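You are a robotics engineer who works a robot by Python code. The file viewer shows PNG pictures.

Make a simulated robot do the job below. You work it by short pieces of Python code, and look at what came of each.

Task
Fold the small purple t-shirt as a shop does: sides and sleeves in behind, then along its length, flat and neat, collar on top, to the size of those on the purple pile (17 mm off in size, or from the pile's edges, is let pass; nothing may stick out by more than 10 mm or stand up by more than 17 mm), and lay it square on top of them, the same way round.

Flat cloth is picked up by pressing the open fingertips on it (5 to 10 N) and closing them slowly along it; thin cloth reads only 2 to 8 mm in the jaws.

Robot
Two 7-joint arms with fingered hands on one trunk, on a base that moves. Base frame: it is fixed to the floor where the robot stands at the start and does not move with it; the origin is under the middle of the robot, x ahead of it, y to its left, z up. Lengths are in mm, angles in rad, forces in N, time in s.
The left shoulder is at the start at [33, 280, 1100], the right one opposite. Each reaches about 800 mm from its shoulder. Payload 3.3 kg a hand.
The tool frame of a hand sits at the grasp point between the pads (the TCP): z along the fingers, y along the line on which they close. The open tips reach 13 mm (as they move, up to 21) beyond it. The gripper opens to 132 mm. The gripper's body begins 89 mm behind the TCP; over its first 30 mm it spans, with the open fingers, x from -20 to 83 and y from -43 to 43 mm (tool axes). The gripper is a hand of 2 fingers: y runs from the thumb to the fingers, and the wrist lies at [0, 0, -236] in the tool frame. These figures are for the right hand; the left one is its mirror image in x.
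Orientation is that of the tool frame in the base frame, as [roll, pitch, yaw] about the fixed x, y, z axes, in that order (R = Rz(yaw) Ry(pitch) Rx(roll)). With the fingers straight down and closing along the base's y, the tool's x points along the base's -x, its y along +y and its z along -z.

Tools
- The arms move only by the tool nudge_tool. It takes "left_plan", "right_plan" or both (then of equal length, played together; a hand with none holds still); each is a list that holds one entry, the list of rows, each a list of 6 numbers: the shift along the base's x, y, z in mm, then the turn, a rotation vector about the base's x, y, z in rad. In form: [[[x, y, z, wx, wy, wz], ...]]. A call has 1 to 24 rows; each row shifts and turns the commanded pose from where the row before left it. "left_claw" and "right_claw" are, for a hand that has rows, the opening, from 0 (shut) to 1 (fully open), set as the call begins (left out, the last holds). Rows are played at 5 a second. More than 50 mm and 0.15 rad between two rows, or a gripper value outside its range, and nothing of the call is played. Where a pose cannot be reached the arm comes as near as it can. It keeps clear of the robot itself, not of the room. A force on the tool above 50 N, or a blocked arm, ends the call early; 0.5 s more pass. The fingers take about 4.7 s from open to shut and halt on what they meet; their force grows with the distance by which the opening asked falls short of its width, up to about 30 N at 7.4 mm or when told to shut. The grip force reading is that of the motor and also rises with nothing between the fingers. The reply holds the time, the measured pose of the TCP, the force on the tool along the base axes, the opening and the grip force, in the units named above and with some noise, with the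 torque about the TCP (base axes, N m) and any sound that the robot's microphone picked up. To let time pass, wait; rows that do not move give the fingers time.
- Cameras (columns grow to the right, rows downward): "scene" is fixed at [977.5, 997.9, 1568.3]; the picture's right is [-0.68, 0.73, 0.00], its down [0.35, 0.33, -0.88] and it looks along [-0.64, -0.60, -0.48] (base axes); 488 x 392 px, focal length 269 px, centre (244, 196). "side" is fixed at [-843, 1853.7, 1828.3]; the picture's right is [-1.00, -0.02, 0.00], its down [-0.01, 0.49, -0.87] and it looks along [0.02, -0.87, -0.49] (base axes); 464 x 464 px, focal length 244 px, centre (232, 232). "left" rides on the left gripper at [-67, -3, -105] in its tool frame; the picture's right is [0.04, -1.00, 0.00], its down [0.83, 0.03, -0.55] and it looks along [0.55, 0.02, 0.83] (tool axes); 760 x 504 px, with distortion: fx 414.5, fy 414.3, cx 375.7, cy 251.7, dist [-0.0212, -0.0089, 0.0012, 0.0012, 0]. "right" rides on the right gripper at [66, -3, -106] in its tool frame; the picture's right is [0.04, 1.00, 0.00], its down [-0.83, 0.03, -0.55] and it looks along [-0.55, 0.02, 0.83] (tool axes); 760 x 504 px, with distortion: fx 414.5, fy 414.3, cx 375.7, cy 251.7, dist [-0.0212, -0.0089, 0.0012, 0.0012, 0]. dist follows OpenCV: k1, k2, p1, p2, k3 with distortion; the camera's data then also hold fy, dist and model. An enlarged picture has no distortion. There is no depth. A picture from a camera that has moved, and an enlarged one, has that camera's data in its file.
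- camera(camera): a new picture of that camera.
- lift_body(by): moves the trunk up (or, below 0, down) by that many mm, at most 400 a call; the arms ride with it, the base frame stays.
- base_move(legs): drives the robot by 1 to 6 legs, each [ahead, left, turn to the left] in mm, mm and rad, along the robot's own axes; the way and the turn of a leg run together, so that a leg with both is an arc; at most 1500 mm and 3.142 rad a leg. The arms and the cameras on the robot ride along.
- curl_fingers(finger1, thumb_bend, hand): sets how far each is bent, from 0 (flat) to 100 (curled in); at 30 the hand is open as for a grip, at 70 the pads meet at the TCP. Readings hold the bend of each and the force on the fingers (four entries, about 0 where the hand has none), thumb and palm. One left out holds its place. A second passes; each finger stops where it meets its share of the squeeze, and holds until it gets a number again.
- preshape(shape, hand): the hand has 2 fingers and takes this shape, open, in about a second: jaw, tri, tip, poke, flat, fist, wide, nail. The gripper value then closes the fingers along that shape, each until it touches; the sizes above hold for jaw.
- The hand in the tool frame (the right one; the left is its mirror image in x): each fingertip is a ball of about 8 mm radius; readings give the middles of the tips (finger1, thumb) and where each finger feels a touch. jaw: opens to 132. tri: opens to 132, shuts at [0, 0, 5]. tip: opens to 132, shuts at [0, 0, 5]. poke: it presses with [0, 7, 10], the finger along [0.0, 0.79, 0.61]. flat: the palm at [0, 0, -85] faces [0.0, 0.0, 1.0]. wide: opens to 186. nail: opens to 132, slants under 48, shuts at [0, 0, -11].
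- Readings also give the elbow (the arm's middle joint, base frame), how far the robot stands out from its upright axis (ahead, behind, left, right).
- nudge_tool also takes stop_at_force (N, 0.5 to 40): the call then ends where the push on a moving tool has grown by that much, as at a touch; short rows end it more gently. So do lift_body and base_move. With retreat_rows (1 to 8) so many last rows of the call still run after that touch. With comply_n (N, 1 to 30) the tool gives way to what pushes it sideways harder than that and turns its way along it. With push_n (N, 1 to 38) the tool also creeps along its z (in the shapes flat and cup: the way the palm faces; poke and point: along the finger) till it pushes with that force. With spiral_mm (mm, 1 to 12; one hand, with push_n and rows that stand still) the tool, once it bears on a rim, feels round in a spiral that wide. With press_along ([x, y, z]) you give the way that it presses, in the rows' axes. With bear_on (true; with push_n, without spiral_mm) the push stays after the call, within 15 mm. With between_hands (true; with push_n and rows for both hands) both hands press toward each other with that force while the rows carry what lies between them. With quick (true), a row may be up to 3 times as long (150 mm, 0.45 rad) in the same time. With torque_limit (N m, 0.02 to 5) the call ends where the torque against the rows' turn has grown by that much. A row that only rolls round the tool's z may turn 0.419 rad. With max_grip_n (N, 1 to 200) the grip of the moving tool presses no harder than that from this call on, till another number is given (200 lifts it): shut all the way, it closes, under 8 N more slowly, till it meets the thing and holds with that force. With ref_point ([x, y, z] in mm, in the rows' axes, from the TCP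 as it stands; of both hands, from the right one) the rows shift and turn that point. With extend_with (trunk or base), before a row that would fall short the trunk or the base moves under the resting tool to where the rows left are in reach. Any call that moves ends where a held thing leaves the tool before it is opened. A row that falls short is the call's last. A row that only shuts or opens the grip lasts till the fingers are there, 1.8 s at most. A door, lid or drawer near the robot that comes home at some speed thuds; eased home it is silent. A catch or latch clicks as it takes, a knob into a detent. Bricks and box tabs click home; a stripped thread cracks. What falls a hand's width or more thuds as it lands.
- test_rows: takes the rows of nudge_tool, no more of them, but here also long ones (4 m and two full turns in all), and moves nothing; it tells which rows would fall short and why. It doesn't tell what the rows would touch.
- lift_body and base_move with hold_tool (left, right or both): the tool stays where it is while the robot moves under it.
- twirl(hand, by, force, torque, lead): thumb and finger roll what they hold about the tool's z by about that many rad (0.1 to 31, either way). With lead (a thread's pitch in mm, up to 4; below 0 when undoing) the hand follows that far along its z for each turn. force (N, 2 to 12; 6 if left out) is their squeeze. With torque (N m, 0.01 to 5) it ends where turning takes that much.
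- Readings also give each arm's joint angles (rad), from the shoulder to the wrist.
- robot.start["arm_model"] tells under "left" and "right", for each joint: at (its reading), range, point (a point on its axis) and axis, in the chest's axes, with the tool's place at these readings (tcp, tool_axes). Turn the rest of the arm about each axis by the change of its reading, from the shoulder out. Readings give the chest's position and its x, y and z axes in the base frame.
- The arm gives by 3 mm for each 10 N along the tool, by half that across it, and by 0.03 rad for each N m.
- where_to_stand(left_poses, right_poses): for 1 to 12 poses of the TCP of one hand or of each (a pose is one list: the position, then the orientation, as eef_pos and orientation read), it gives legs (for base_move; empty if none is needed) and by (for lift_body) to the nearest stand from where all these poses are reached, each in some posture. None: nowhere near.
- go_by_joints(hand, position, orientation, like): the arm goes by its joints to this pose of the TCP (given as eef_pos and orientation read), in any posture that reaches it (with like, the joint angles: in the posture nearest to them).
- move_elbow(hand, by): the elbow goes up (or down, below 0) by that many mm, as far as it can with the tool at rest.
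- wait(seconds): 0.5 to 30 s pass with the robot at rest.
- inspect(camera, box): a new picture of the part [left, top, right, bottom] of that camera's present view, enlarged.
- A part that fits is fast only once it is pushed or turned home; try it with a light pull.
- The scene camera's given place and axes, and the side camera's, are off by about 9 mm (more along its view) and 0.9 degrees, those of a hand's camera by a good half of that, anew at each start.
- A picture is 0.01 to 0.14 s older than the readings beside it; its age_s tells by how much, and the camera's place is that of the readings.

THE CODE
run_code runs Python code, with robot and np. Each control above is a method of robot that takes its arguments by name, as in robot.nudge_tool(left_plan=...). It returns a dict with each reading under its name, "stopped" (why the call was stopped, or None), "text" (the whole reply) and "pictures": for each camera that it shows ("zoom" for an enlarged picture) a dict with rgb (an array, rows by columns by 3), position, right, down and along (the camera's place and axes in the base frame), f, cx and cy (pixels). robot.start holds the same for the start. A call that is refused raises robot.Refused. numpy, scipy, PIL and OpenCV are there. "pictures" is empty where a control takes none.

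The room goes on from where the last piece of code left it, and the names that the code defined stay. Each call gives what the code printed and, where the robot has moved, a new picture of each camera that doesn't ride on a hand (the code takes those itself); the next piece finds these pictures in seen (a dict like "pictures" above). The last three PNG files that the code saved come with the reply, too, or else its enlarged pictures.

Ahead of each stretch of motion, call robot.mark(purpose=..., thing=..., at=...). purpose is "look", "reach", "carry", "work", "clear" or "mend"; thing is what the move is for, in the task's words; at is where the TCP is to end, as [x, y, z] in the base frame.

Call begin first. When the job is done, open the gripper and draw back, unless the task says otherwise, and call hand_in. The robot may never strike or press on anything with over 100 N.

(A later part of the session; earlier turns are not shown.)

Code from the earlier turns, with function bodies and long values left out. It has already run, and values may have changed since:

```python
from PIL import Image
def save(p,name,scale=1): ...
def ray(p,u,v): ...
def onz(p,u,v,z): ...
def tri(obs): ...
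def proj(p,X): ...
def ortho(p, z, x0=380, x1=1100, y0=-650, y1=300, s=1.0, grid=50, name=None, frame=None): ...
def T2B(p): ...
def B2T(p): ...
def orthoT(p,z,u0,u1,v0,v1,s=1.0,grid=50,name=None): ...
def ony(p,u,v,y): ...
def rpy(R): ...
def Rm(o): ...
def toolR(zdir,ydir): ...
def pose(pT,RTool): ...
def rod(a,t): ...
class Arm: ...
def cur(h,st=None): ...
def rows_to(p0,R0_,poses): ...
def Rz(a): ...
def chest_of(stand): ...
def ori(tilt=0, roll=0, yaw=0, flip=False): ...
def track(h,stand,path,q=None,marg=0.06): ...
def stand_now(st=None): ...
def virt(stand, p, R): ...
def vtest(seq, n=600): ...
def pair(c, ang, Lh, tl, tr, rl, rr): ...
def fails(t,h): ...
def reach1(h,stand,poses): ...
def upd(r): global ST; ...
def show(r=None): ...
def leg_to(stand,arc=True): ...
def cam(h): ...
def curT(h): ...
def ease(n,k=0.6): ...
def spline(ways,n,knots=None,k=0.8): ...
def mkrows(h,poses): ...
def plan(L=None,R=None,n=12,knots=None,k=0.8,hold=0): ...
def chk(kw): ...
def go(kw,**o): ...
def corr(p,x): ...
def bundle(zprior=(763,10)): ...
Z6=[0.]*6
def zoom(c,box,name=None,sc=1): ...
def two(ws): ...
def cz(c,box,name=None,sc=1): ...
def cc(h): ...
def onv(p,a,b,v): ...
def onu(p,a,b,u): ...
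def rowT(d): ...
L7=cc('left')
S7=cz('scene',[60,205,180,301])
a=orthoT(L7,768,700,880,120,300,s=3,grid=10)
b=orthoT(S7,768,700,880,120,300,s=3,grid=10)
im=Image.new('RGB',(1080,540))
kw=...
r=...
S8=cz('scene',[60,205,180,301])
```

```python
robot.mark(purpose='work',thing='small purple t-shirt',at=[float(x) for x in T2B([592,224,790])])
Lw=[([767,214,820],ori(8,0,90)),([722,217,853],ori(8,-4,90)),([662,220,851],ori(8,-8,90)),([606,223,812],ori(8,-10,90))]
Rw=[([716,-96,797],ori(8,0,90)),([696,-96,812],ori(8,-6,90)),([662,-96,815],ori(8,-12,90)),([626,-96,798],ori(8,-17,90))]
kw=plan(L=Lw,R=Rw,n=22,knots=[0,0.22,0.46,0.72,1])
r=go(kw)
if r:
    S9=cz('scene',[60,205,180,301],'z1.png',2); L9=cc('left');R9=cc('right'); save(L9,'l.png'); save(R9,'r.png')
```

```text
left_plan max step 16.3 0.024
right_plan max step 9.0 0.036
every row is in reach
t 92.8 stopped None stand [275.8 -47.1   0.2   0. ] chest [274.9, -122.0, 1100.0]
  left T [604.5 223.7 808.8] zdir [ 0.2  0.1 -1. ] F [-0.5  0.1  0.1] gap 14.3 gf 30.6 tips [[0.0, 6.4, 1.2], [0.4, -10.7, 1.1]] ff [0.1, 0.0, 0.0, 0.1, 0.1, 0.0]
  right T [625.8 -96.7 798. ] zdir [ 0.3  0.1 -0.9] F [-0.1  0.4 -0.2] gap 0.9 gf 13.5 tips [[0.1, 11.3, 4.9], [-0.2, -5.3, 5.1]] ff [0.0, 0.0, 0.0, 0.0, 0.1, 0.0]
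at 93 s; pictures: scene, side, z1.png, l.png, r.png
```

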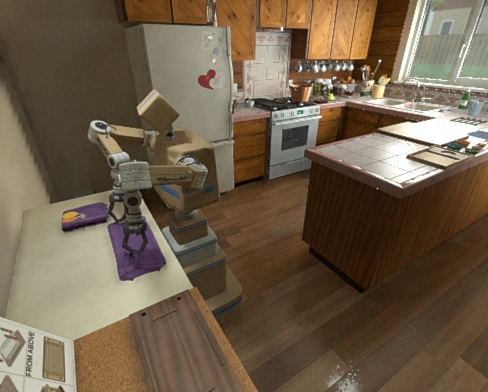

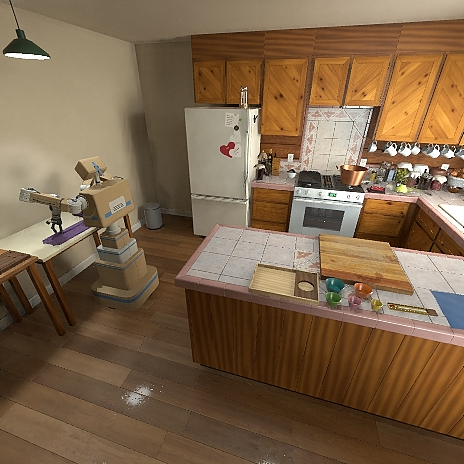

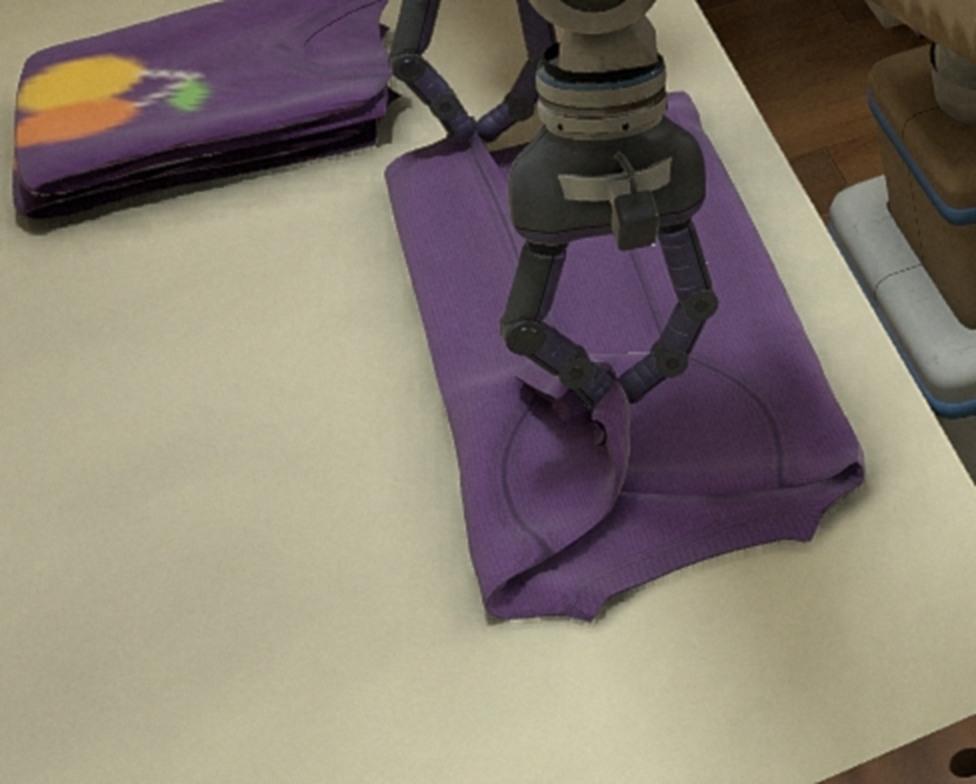

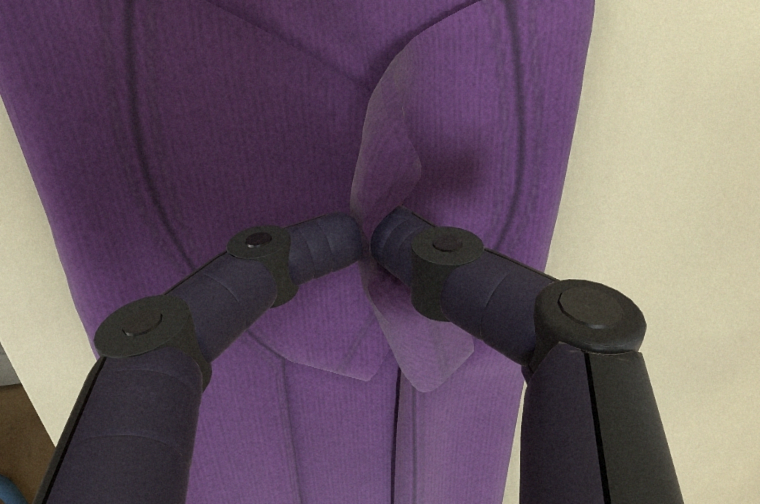

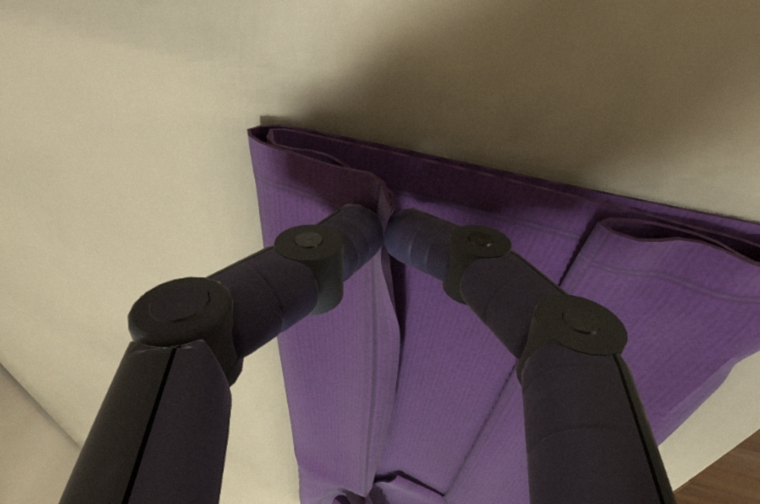

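```python
def tri3(imgs,name,z,box,s=1.4,grid=25):
    ims=[orthoT(p,z,*box,s=s,grid=grid) for p in imgs]
    im=Image.new('RGB',(ims[0].width,sum(i.height for i in ims)))
    for k,i in enumerate(ims): im.paste(i,(0,k*ims[0].height))
    im.save(name)
tri3([S9,L9,R9],'o1.png',769,(470,730,-150,360),s=1.7)
```

```text
at 93 s; pictures: o1.png
```

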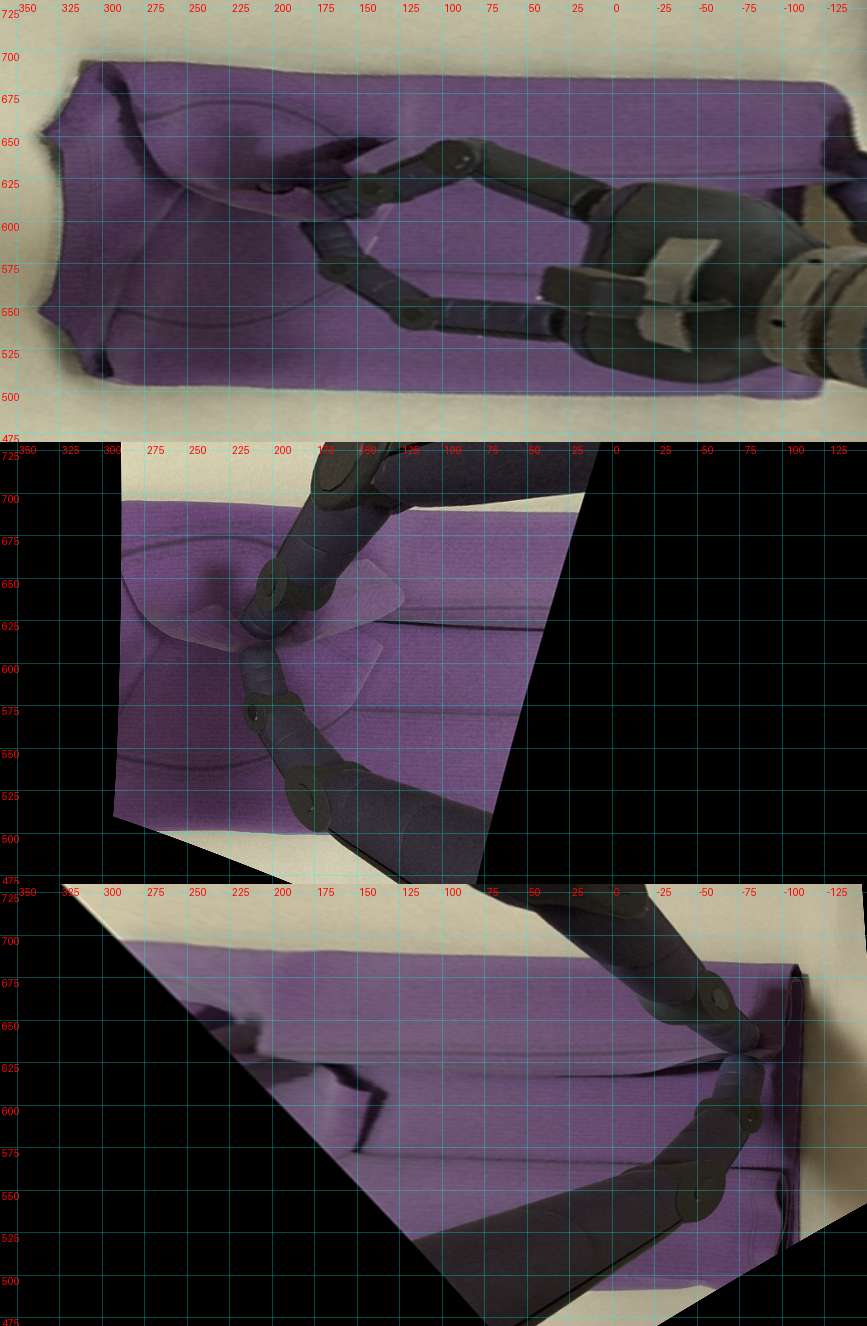

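```python
kw=plan(L=[([579,225,794],ori(8,-10,90))],R=[([612,-96,788],ori(8,-18,90))],n=7)
r=go(kw)
if r:
    S9=cz('scene',[60,205,180,301],'z1.png',2); L9=cc('left');R9=cc('right'); save(L9,'l.png')
    tri3([S9,L9,R9],'o1.png',769,(470,730,-150,360),s=1.7)
```

```text
left_plan max step 6.1 0.002
right_plan max step 3.5 0.005
every row is in reach
t 97.7 stopped None stand [275.8 -47.1   0.2   0. ] chest [274.8, -122.0, 1100.6]
  left T [578.9 224.5 794.4] zdir [ 0.2  0.1 -1. ] F [-0.5  0.2 -0.3] gap 14.3 gf 29.9 tips [[0.0, 6.4, 1.2], [0.4, -10.7, 1.1]] ff [0.0, 0.1, 0.1, 0.0, 0.0, 0.0]
  right T [612.4 -95.8 788.5] zdir [ 0.3  0.1 -0.9] F [-0.   0.4 -0.5] gap 0.9 gf 13.2 tips [[0.1, 11.3, 4.9], [-0.2, -5.3, 5.1]] ff [0.1, 0.0, 0.1, 0.1, 0.0, 0.1]
at 98 s; pictures: scene, side, z1.png, l.png, o1.png
```

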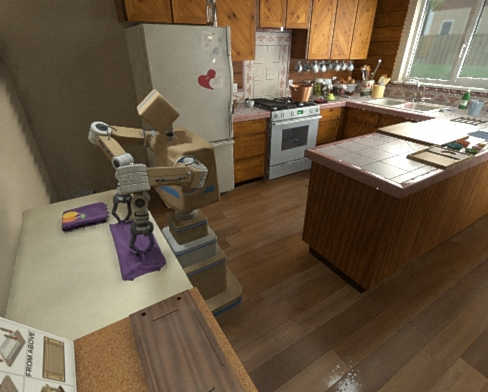

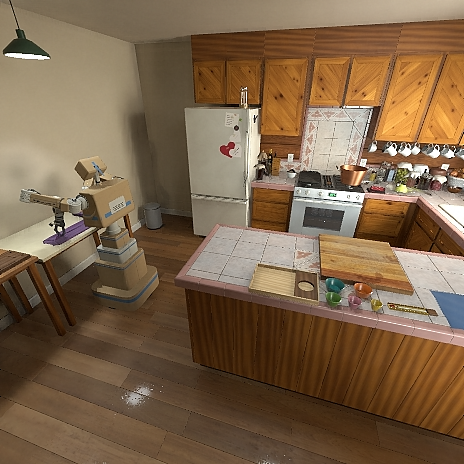

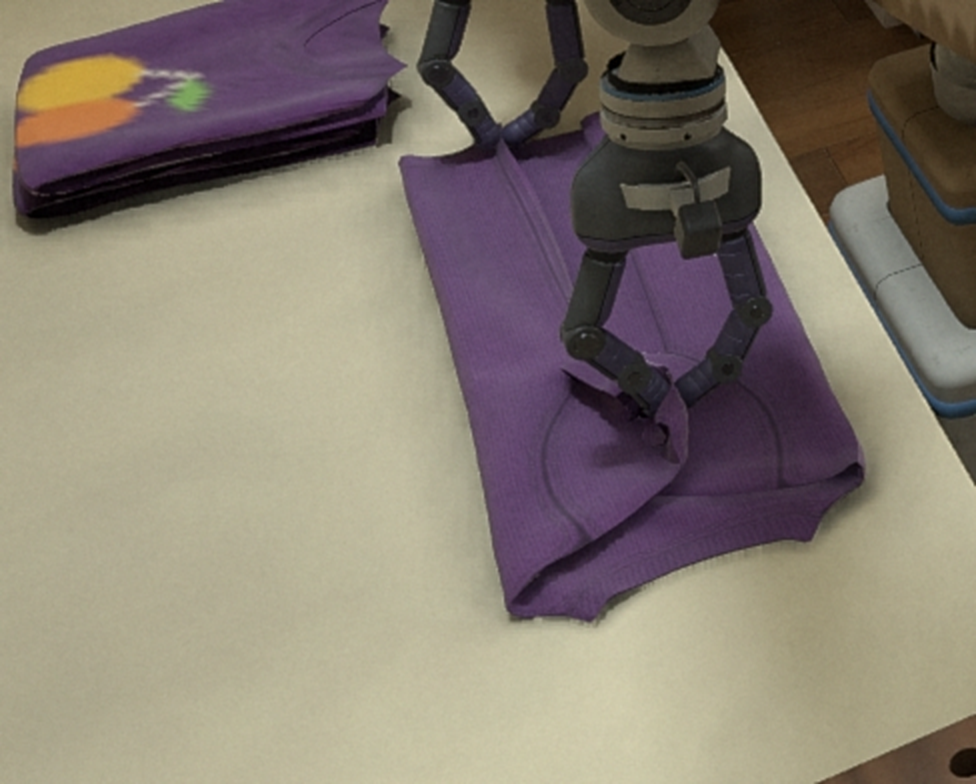

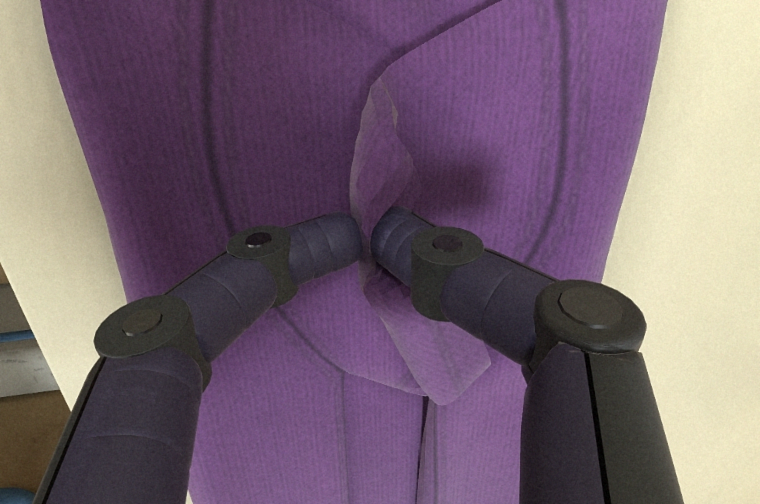

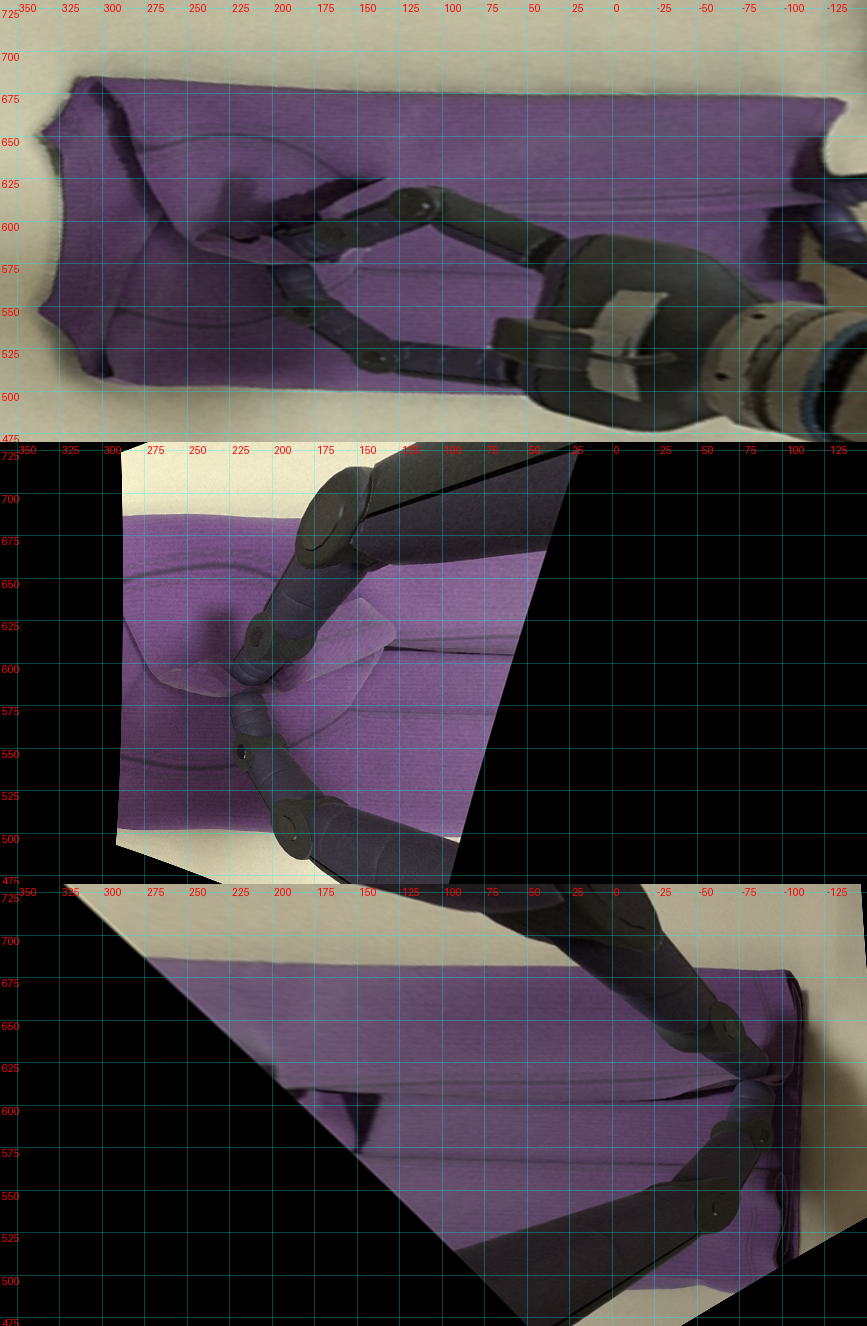

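```python
robot.mark(purpose='clear',thing='small purple t-shirt',at=[float(x) for x in T2B([568,225,800])])
kw=plan(L=[([568,225,797],ori(8,-8,90))],R=[([606,-96,793],ori(8,-15,90))],n=6,k=0,hold=1)
r=go(kw,left_claw=40/132,right_claw=36/132)
if r:
    S9=cz('scene',[60,205,180,301],'z1.png',2); L9=cc('left');R9=cc('right'); save(L9,'l.png'); save(R9,'r.png')
```

```text
left_plan max step 1.9 0.006
right_plan max step 1.3 0.009
every row is in reach
t 100.2 stopped None stand [275.8 -47.1   0.2   0. ] chest [274.7, -122.0, 1100.6]
  left T [568.3 225.3 796.6] zdir [ 0.1  0.1 -1. ] F [-0.2  0.1  0. ] gap 40.3 gf 0.1 tips [[0.2, 28.0, 5.7], [0.3, -29.4, 4.8]] ff [0.0, 0.1, 0.0, 0.0, 0.1, 0.0]
  right T [606.5 -96.7 793. ] zdir [ 0.3  0.1 -1. ] F [ 0.1  0.2 -0.5] gap 37.8 gf 0.0 tips [[-0.1, 25.9, 5.6], [0.5, -27.2, 4.2]] ff [0.0, 0.1, 0.1, 0.1, 0.0, 0.0]
at 100 s; pictures: scene, side, z1.png, l.png, r.png
```

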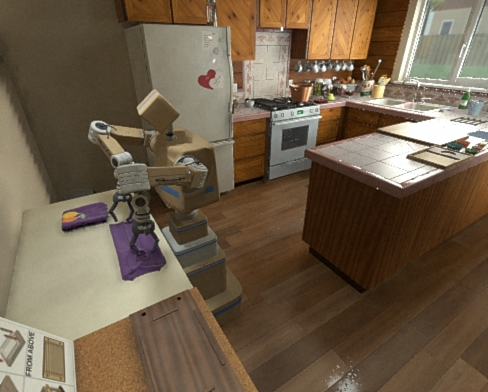

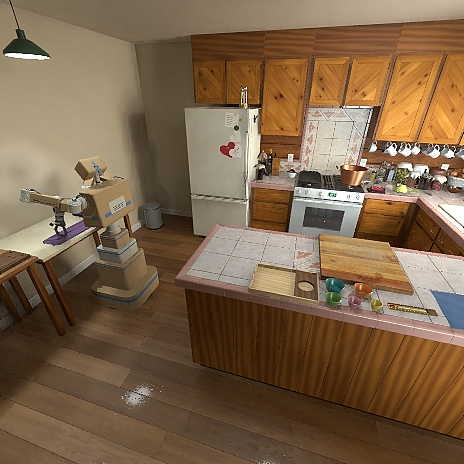

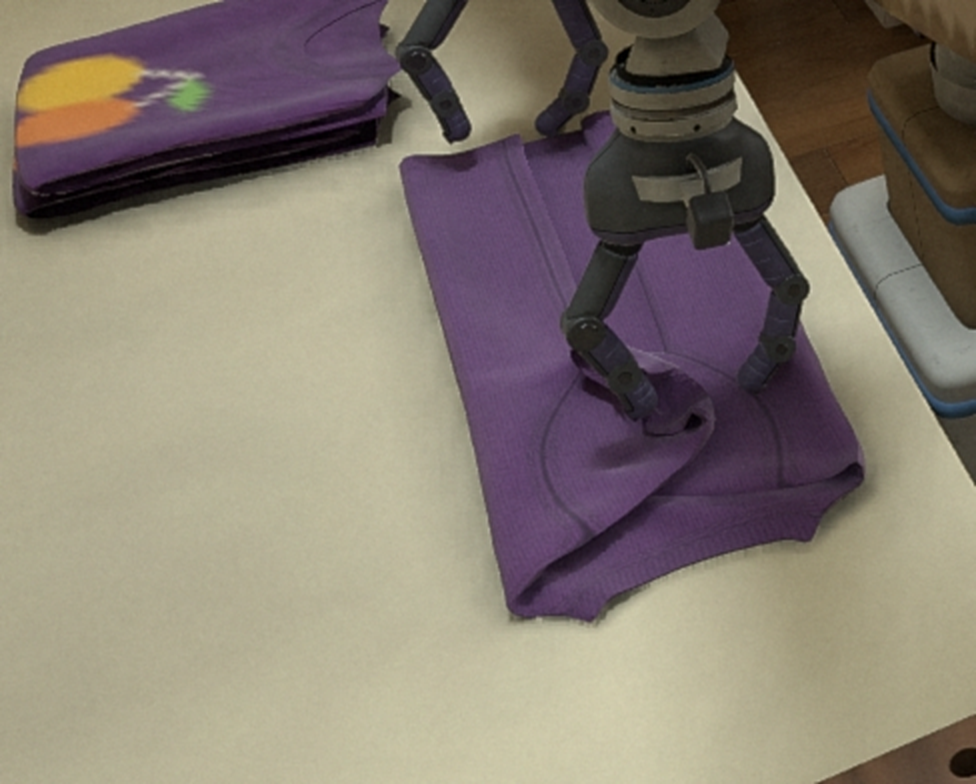

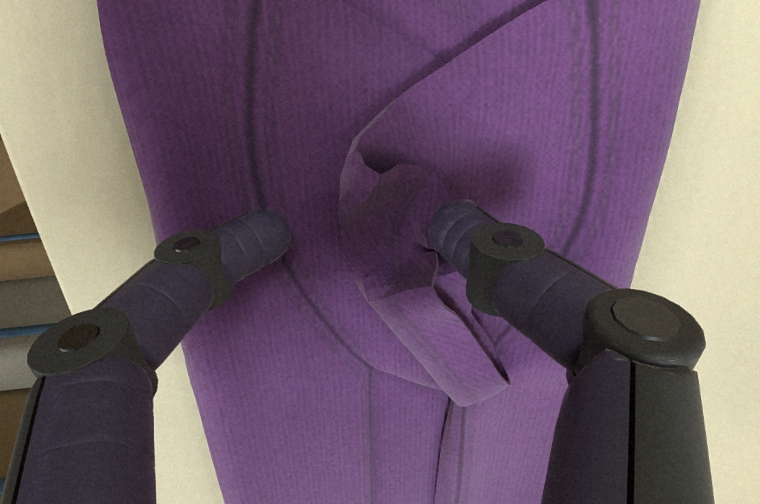

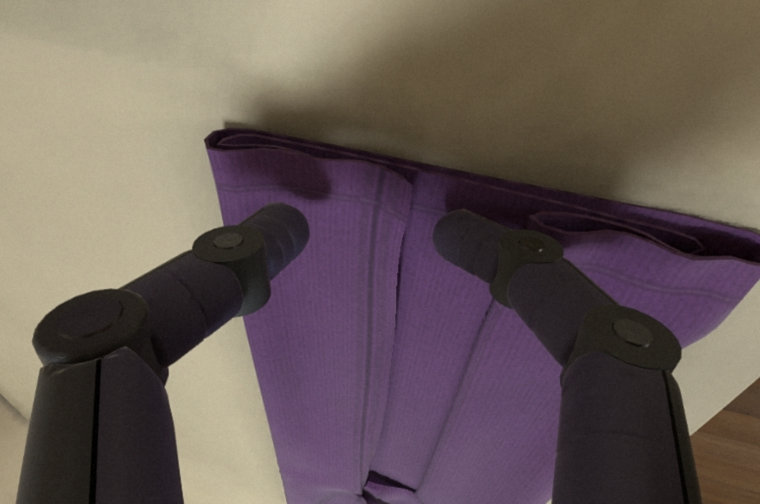

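```python
zl=cz('left',[280,100,580,420],'z1.png'); zs2=cz('scene',[122,240,157,268],'z2.png',2); zd3=zoom('side',[45,220,80,255],'z3.png',2)
```

```text
at 100 s; pictures: z1.png, z2.png, z3.png
```

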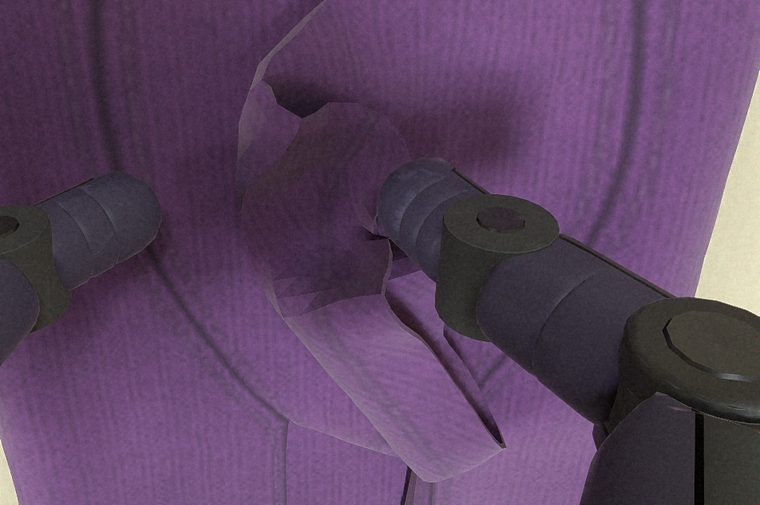

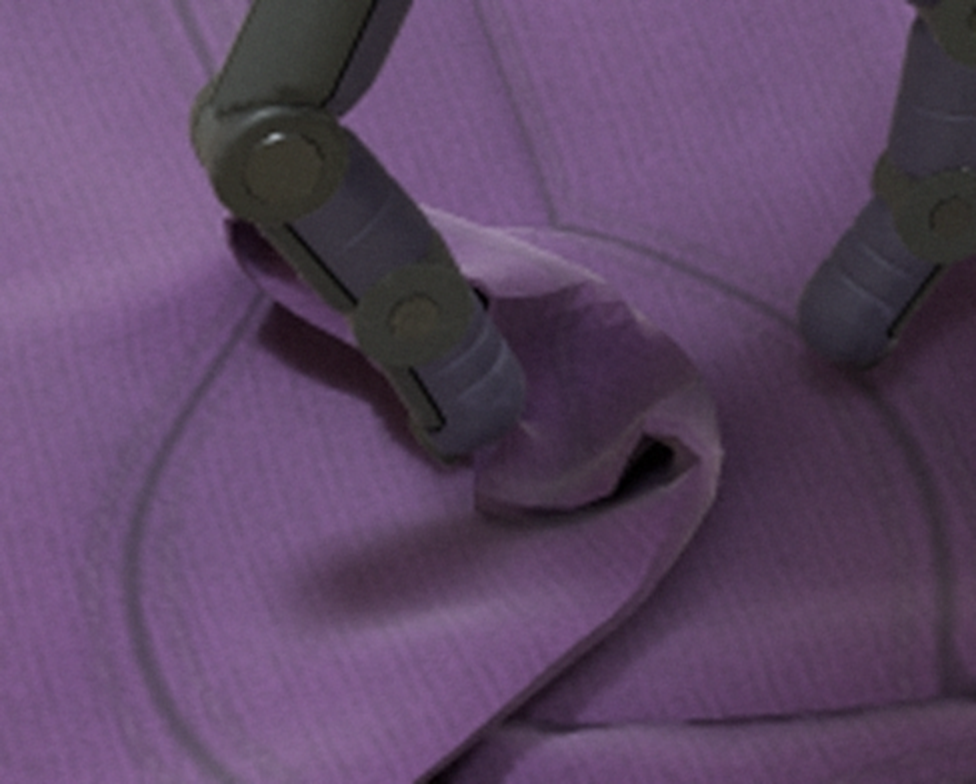

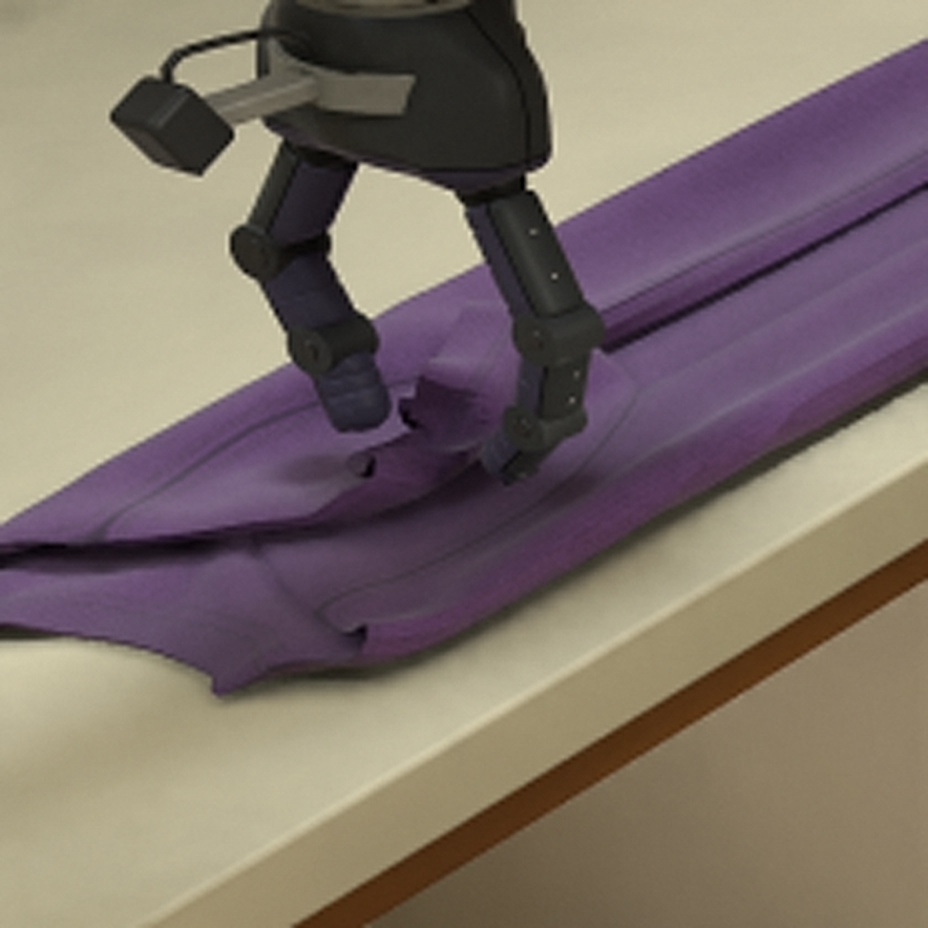

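```python
def t3(*obs):
    X,e=tri(list(obs)); return B2T(X).round(1),e
print('lower corner',t3((zl,503,446),(zs2,113,110)))
print('top edge crest',t3((zl,260,66),(zs2,359,238)))
print('notch',t3((zl,302,117),(zs2,322,213)))
print('seam B/top edge',t3((L9,575,0),(S9,593/2,532/2)), 'pitA',t3((zl,289,421),(zs2,277,112)))
print('sleeve B seam at corner',t3((zl,480,388),(zs2,130,149)))
orthoT(zl,782,530,660,120,270,s=5,grid=10,name='o1.png')
```

```text
lower corner (array([620.2, 165.7, 800.5]), [1.4, 1.4])
top edge crest (array([569.1, 254.1, 792.1]), [0.3, 0.3])
notch (array([576. , 246.3, 799.4]), [0.6, 0.6])
seam B/top edge (array([637.6, 287.4, 778.6]), [1.4, 1.4]) pitA (array([573.3, 162.5, 778.3]), [0.5, 0.5])
sleeve B seam at corner (array([618.5, 174.4, 790.2]), [1.6, 1.6])
at 100 s; pictures: o1.png
```

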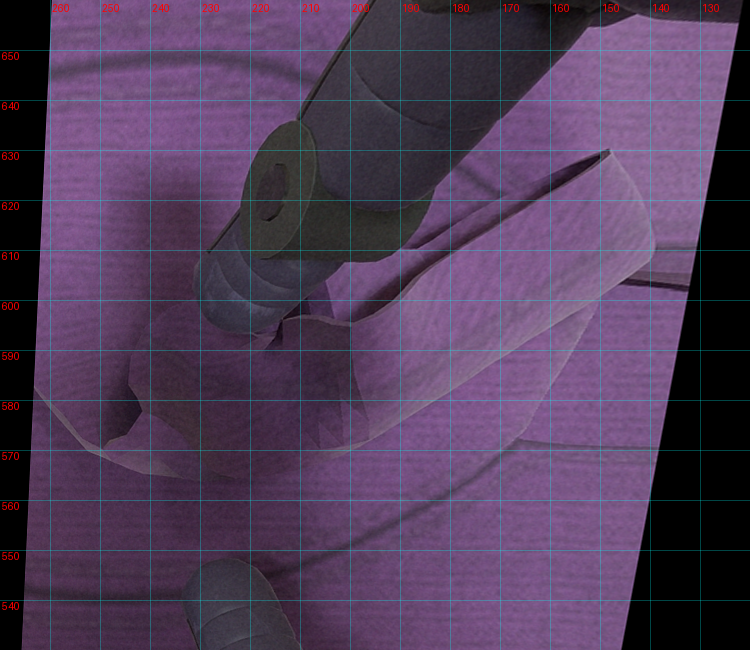

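```python
robot.mark(purpose='work',thing='small purple t-shirt',at=[float(x) for x in T2B([498,196,802])])
kw=plan(L=[([588,218,803],ori(8,5,90)),([602,206,803],ori(8,13,90))],n=6)
r=go(kw)
if r:
    save(cam('left'),'l0.png')
    kw=plan(L=[([555,202,803],ori(8,14,90)),([500,197,803],ori(8,15,90))],n=13,k=0.5)
    r=go(kw)
    S9=cz('scene',[60,205,180,301],'z1.png',2); L9=cc('left'); save(L9,'l.png')
```

```text
left_plan max step 9.5 0.094
every row is in reach
t 101.9 stopped None stand [275.8 -47.1   0.2   0. ] chest [275.0, -122.2, 1100.6]
  left T [601.6 206.7 803. ] zdir [-0.2  0.1 -1. ] F [ 0.1 -0.7  0.1] gap 40.3 gf 0.1 tips [[0.2, 28.0, 5.7], [0.3, -29.4, 4.8]] ff [0.0, 0.1, 0.0, 0.0, 0.1, 0.0]
  right T [606.3 -96.9 793. ] zdir [ 0.3  0.1 -1. ] F [ 0.2  0.4 -0.4] gap 37.8 gf 0.0 tips [[-0.1, 25.9, 5.6], [0.5, -27.2, 4.2]] ff [0.0, 0.0, 0.0, 0.0, 0.0, 0.0]
left_plan max step 10.2 0.003
every row is in reach
t 105.0 stopped None stand [275.8 -47.1   0.2   0. ] chest [274.8, -122.0, 1100.0]
  left T [500.6 196.5 803.4] zdir [-0.3  0.1 -1. ] F [-0.3 -0.5  0.1] gap 40.3 gf 0.2 tips [[0.2, 28.0, 5.7], [0.3, -29.4, 4.8]] ff [0.1, 0.0, 0.1, 0.0, 0.0, 0.0]
  right T [606.5 -96.9 792.9] zdir [ 0.3  0.1 -1. ] F [ 0.1  0.3 -0.3] gap 37.8 gf 0.0 tips [[-0.1, 25.9, 5.6], [0.5, -27.2, 4.2]] ff [0.0, 0.0, 0.0, 0.0, 0.0, 0.1]
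at 105 s; pictures: scene, side, l0.png, z1.png, l.png
```

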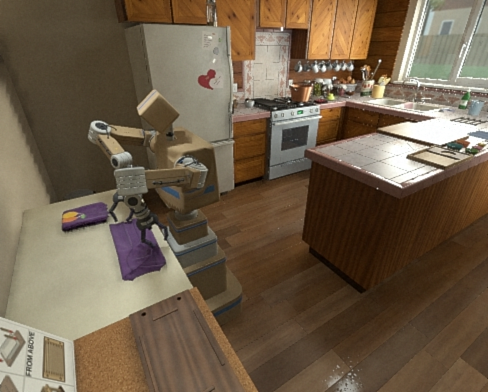

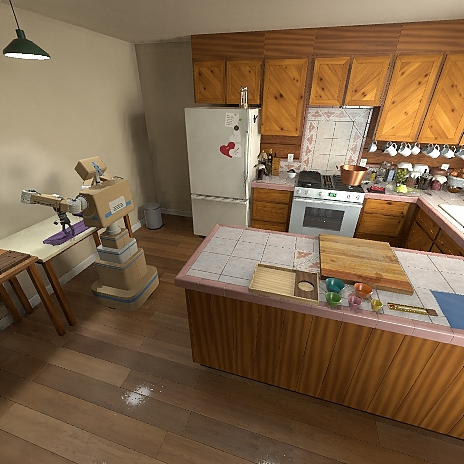

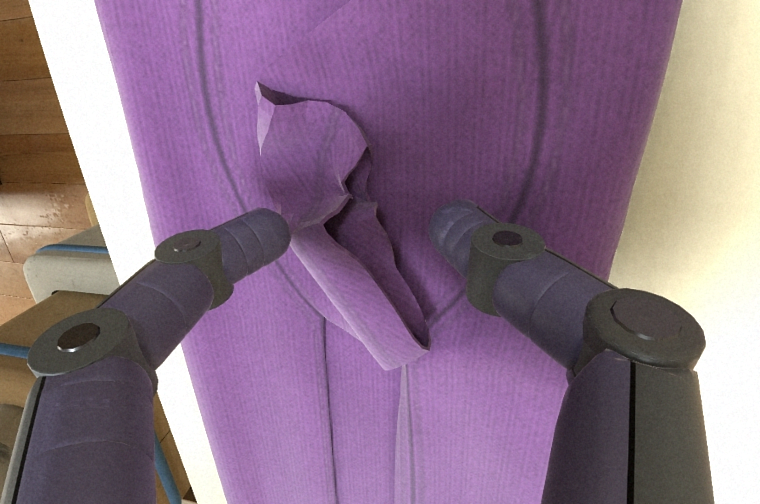

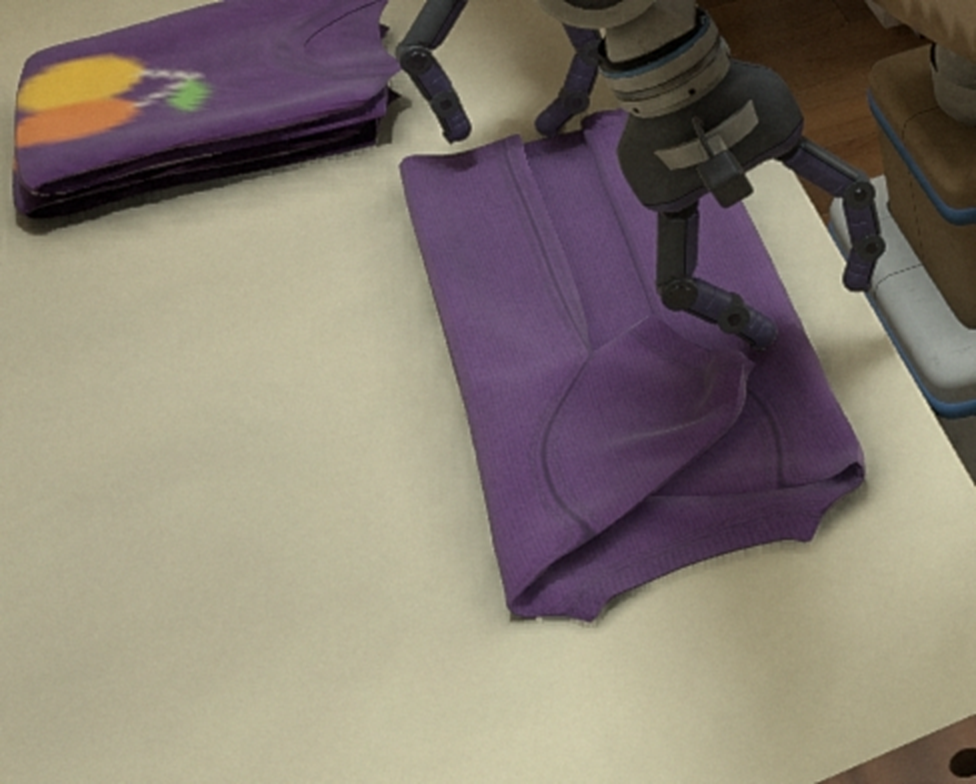

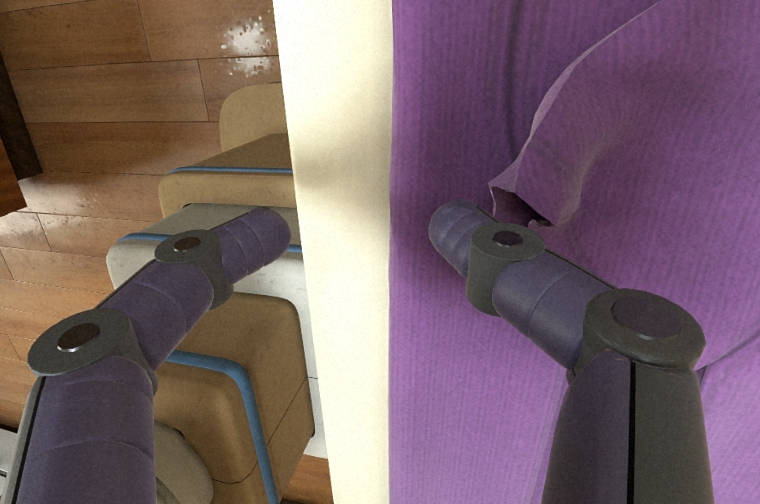

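```python
zl=cz('left',[450,60,700,260],'z1.png'); zs2=cz('scene',[125,235,160,263],'z2.png',2)
def hands(v,z,un=525,uf=650,tn=0,tf=0,ro=0,yaw=180):
    # yaw 180: tilt>0 -> fingers point to -u ; roll>0 -> fingers point to -v
    return ([un,v,z],ori(tn,ro,yaw)),([uf,v,z],ori(tf,ro,yaw))
for hd,ur in ((25,290),(35,285),(45,285)):
  for tn in (0,-12):
    out=[]
    for dv in range(80,300,20):
        S=(ur,-74-dv,hd,0)
        seq=[(S,*hands(-74,850,tn=tn)),(S,*hands(-74,775,tn=tn))]
        t=vtest(seq); out.append(f"{dv}:"+('ok' if 'every' in t else ('L' if 'left hand' in t else '')+('R' if 'right hand' in t else '')))
    print(hd,tn,out)
```

```text
25 0 ['80:L', '100:ok', '120:ok', '140:ok', '160:ok', '180:R', '200:R', '220:R', '240:R', '260:R', '280:R']
25 -12 ['80:L', '100:ok', '120:ok', '140:ok', '160:ok', '180:R', '200:R', '220:R', '240:R', '260:R', '280:R']
35 0 ['80:L', '100:L', '120:L', '140:ok', '160:ok', '180:ok', '200:ok', '220:ok', '240:R', '260:R', '280:R']
35 -12 ['80:L', '100:L', '120:ok', '140:ok', '160:ok', '180:ok', '200:ok', '220:ok', '240:R', '260:R', '280:R']
45 0 ['80:L', '100:L', '120:L', '140:L', '160:L', '180:L', '200:ok', '220:ok', '240:ok', '260:ok', '280:ok']
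45 -12 ['80:L', '100:L', '120:L', '140:L', '160:ok', '180:ok', '200:ok', '220:ok', '240:ok', '260:ok', '280:ok']
at 105 s; pictures: scene, side, z1.png, z2.png
```

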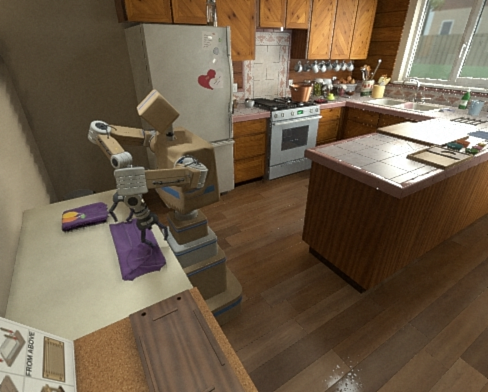

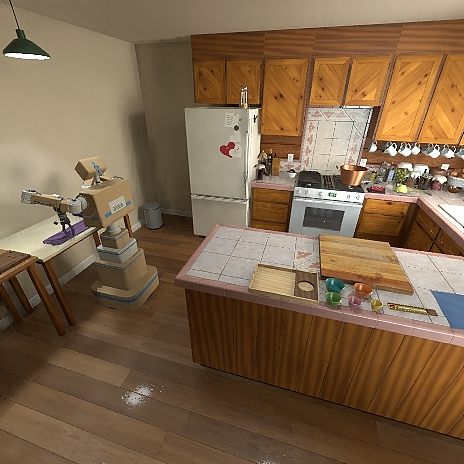

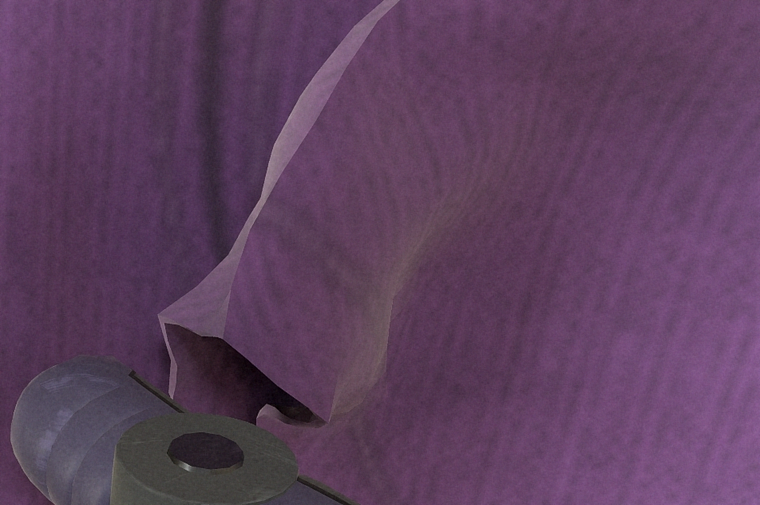

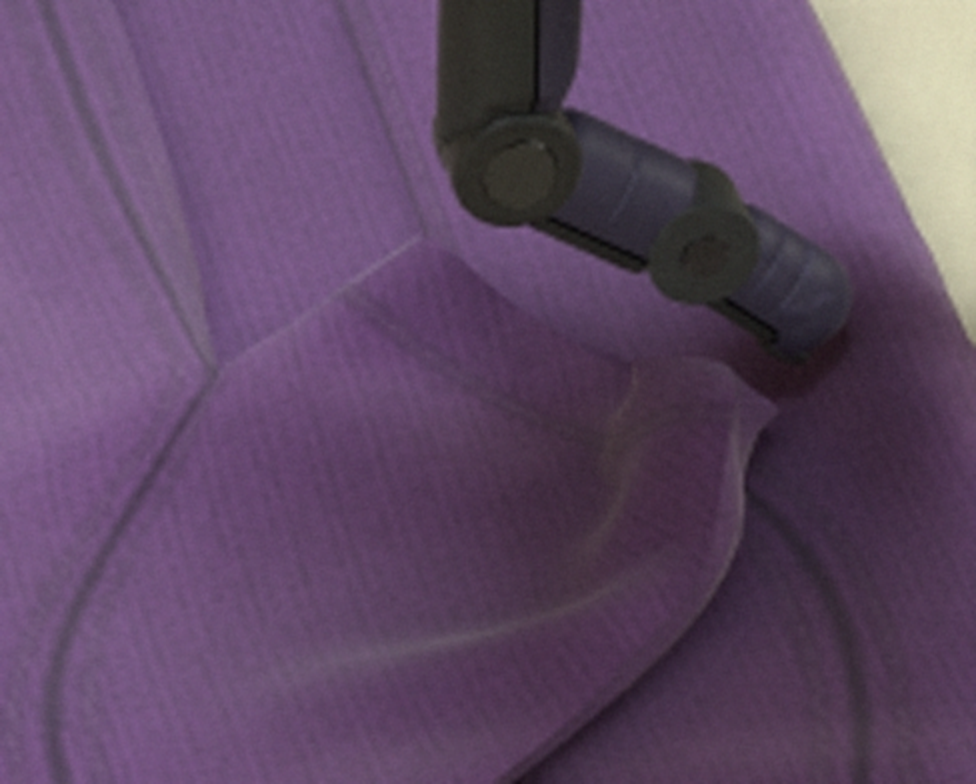

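```python
print(t3((zl,160,317),(zs2,388,205)),t3((zl,329,423),(zs2,316,183)),t3((zl,223,337),(zs2,364,183)))
robot.mark(purpose='work',thing='small purple t-shirt',at=[float(x) for x in T2B([522,216,788])])
kw=plan(L=[([505,200,820],ori(8,15,90)),([522,216,822],ori(8,15,90)),([522,216,797],ori(8,15,90))],n=8,k=0.4)
r=go(kw)
if r:
    r=upd(robot.nudge_tool(left_plan=[[rowT([0,0,-4])]*4],stop_at_force=3)); show(r)
```

```text
(array([536.3, 211.2, 787.3]), [0.1, 0.1]) (array([554.8, 203.8, 799. ]), [0.3, 0.3]) (array([542.6, 213.3, 800.4]), [0.1, 0.1])
left_plan max step 12.4 0.003
every row is in reach
t 106.9 stopped None stand [275.8 -47.1   0.2   0. ] chest [275.0, -122.0, 1100.2]
  left T [521.9 216.4 796.4] zdir [-0.3  0.1 -1. ] F [-0.5 -0.9  0.3] gap 40.3 gf 0.1 tips [[0.2, 28.0, 5.7], [0.3, -29.4, 4.8]] ff [0.0, 0.0, 0.0, 0.0, 0.1, 0.1]
  right T [606.5 -96.8 792.9] zdir [ 0.3  0.1 -1. ] F [ 0.2  0.5 -0.4] gap 37.8 gf 0.1 tips [[-0.1, 25.9, 5.6], [0.5, -27.2, 4.2]] ff [0.0, 0.0, 0.1, 0.0, 0.0, 0.1]
t 108.3 stopped stopped in row 4 (left hand): the force on the tool changed by as much as was asked; the commanded pose now lies on the row's line, as far along as the tool got stand [275.8 -47.1   0.2   0. ] chest [274.8, -122.1, 1100.2]
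  left T [521.7 216.3 786.8] zdir [-0.3  0.1 -1. ] F [ 0.1 -1.3  2.8] gap 39.4 gf 0.0 tips [[0.2, 28.0, 5.7], [-0.3, -28.0, 4.8]] ff [0.0, 0.0, 0.0, 0.0, 0.1, 0.1]
  right T [606.4 -97.  792.9] zdir [ 0.3  0.1 -1. ] F [ 0.2  0.5 -0.4] gap 37.8 gf 0.2 tips [[-0.1, 25.9, 5.6], [0.5, -27.2, 4.2]] ff [0.1, 0.0, 0.0, 0.0, 0.0, 0.0]
at 108 s; pictures: scene, side
```

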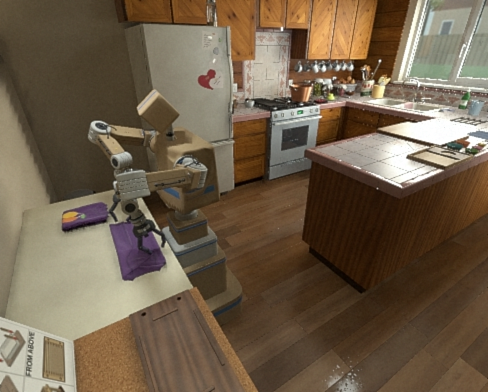

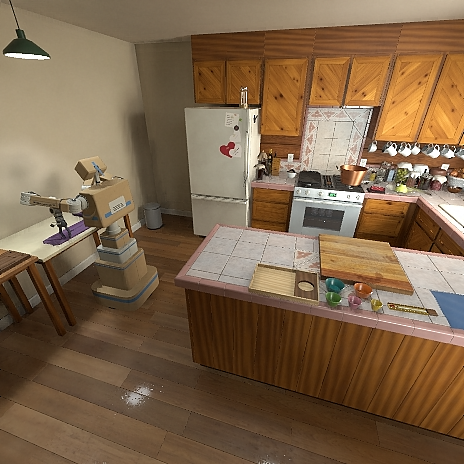

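```python
def res(t): return 'ok' if 'every' in t else ('L'+str(fails(t,'left')) if 'left hand' in t else '')+('R'+str(fails(t,'right')) if 'right hand' in t else '')
def pk(u,z,ro,tl,tr,vc=-256,hw=62): return ([u,vc+hw,z],ori(-tl,ro,90)),([u,vc-hw,z],ori(tr,ro,90))
for S in [(330,-210,0,0),(330,-210,0,-50),(330,-210,-5,0),(330,-210,5,0)]:
  for tl,tr in ((20,5),(30,10),(35,15)):
    out=[]
    for ro in (0,-8,-16,-24):
        seq=[(S,*pk(650,1020,-5,tl,tr)),(S,*pk(760,915,ro/2-3,tl,tr)),(S,*pk(862,818,ro,tl,tr))]
        out.append(f'{ro}:'+res(vtest(seq)))
    print(S,tl,tr,out)
for hd,ur in ((35,250),(45,250),(45,280)):
  for tn,tf in ((-20,5),(-30,10)):
    out=[]
    for dv in range(120,300,20):
        S=(ur,110-dv,hd,0)
        out.append(f"{dv}:"+res(vtest([(S,*hands(110,850,527,651,tn,tf)),(S,*hands(110,777,527,651,tn,tf))])))
    print(hd,ur,tn,tf,out)
```

```text
(330, -210, 0, 0) 20 5 ['0:ok', '-8:ok', '-16:ok', '-24:ok']
(330, -210, 0, 0) 30 10 ['0:ok', '-8:ok', '-16:ok', '-24:ok']
(330, -210, 0, 0) 35 15 ['0:ok', '-8:ok', '-16:ok', '-24:ok']
(330, -210, 0, -50) 20 5 ['0:ok', '-8:ok', '-16:ok', '-24:ok']
(330, -210, 0, -50) 30 10 ['0:ok', '-8:ok', '-16:ok', '-24:ok']
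(330, -210, 0, -50) 35 15 ['0:ok', '-8:ok', '-16:ok', '-24:ok']
(330, -210, -5, 0) 20 5 ['0:R[3]', '-8:ok', '-16:ok', '-24:ok']
(330, -210, -5, 0) 30 10 ['0:ok', '-8:ok', '-16:ok', '-24:ok']
(330, -210, -5, 0) 35 15 ['0:ok', '-8:ok', '-16:ok', '-24:ok']
(330, -210, 5, 0) 20 5 ['0:L[3]', '-8:ok', '-16:ok', '-24:ok']
(330, -210, 5, 0) 30 10 ['0:ok', '-8:ok', '-16:ok', '-24:ok']
(330, -210, 5, 0) 35 15 ['0:ok', '-8:ok', '-16:ok', '-24:ok']
35 250 -20 5 ['120:L[1]', '140:ok', '160:ok', '180:ok', '200:ok', '220:ok', '240:R[1, 2]', '260:R[1, 2]', '280:R[1, 2]']
35 250 -30 10 ['120:L[1, 2]', '140:ok', '160:ok', '180:ok', '200:ok', '220:ok', '240:R[1, 2]', '260:R[1, 2]', '280:R[1, 2]']
45 250 -20 5 ['120:L[1, 2]', '140:L[1, 2]', '160:ok', '180:ok', '200:ok', '220:ok', '240:ok', '260:ok', '280:ok']
45 250 -30 10 ['120:L[1, 2]', '140:L[1, 2]', '160:ok', '180:ok', '200:ok', '220:ok', '240:ok', '260:ok', '280:ok']
45 280 -20 5 ['120:L[1, 2]', '140:L[1, 2]', '160:ok', '180:ok', '200:ok', '220:ok', '240:ok', '260:ok', '280:ok']
45 280 -30 10 ['120:L[1, 2]', '140:L[1, 2]', '160:ok', '180:ok', '200:ok', '220:ok', '240:ok', '260:ok', '280:ok']
at 108 s; pictures: scene, side
```

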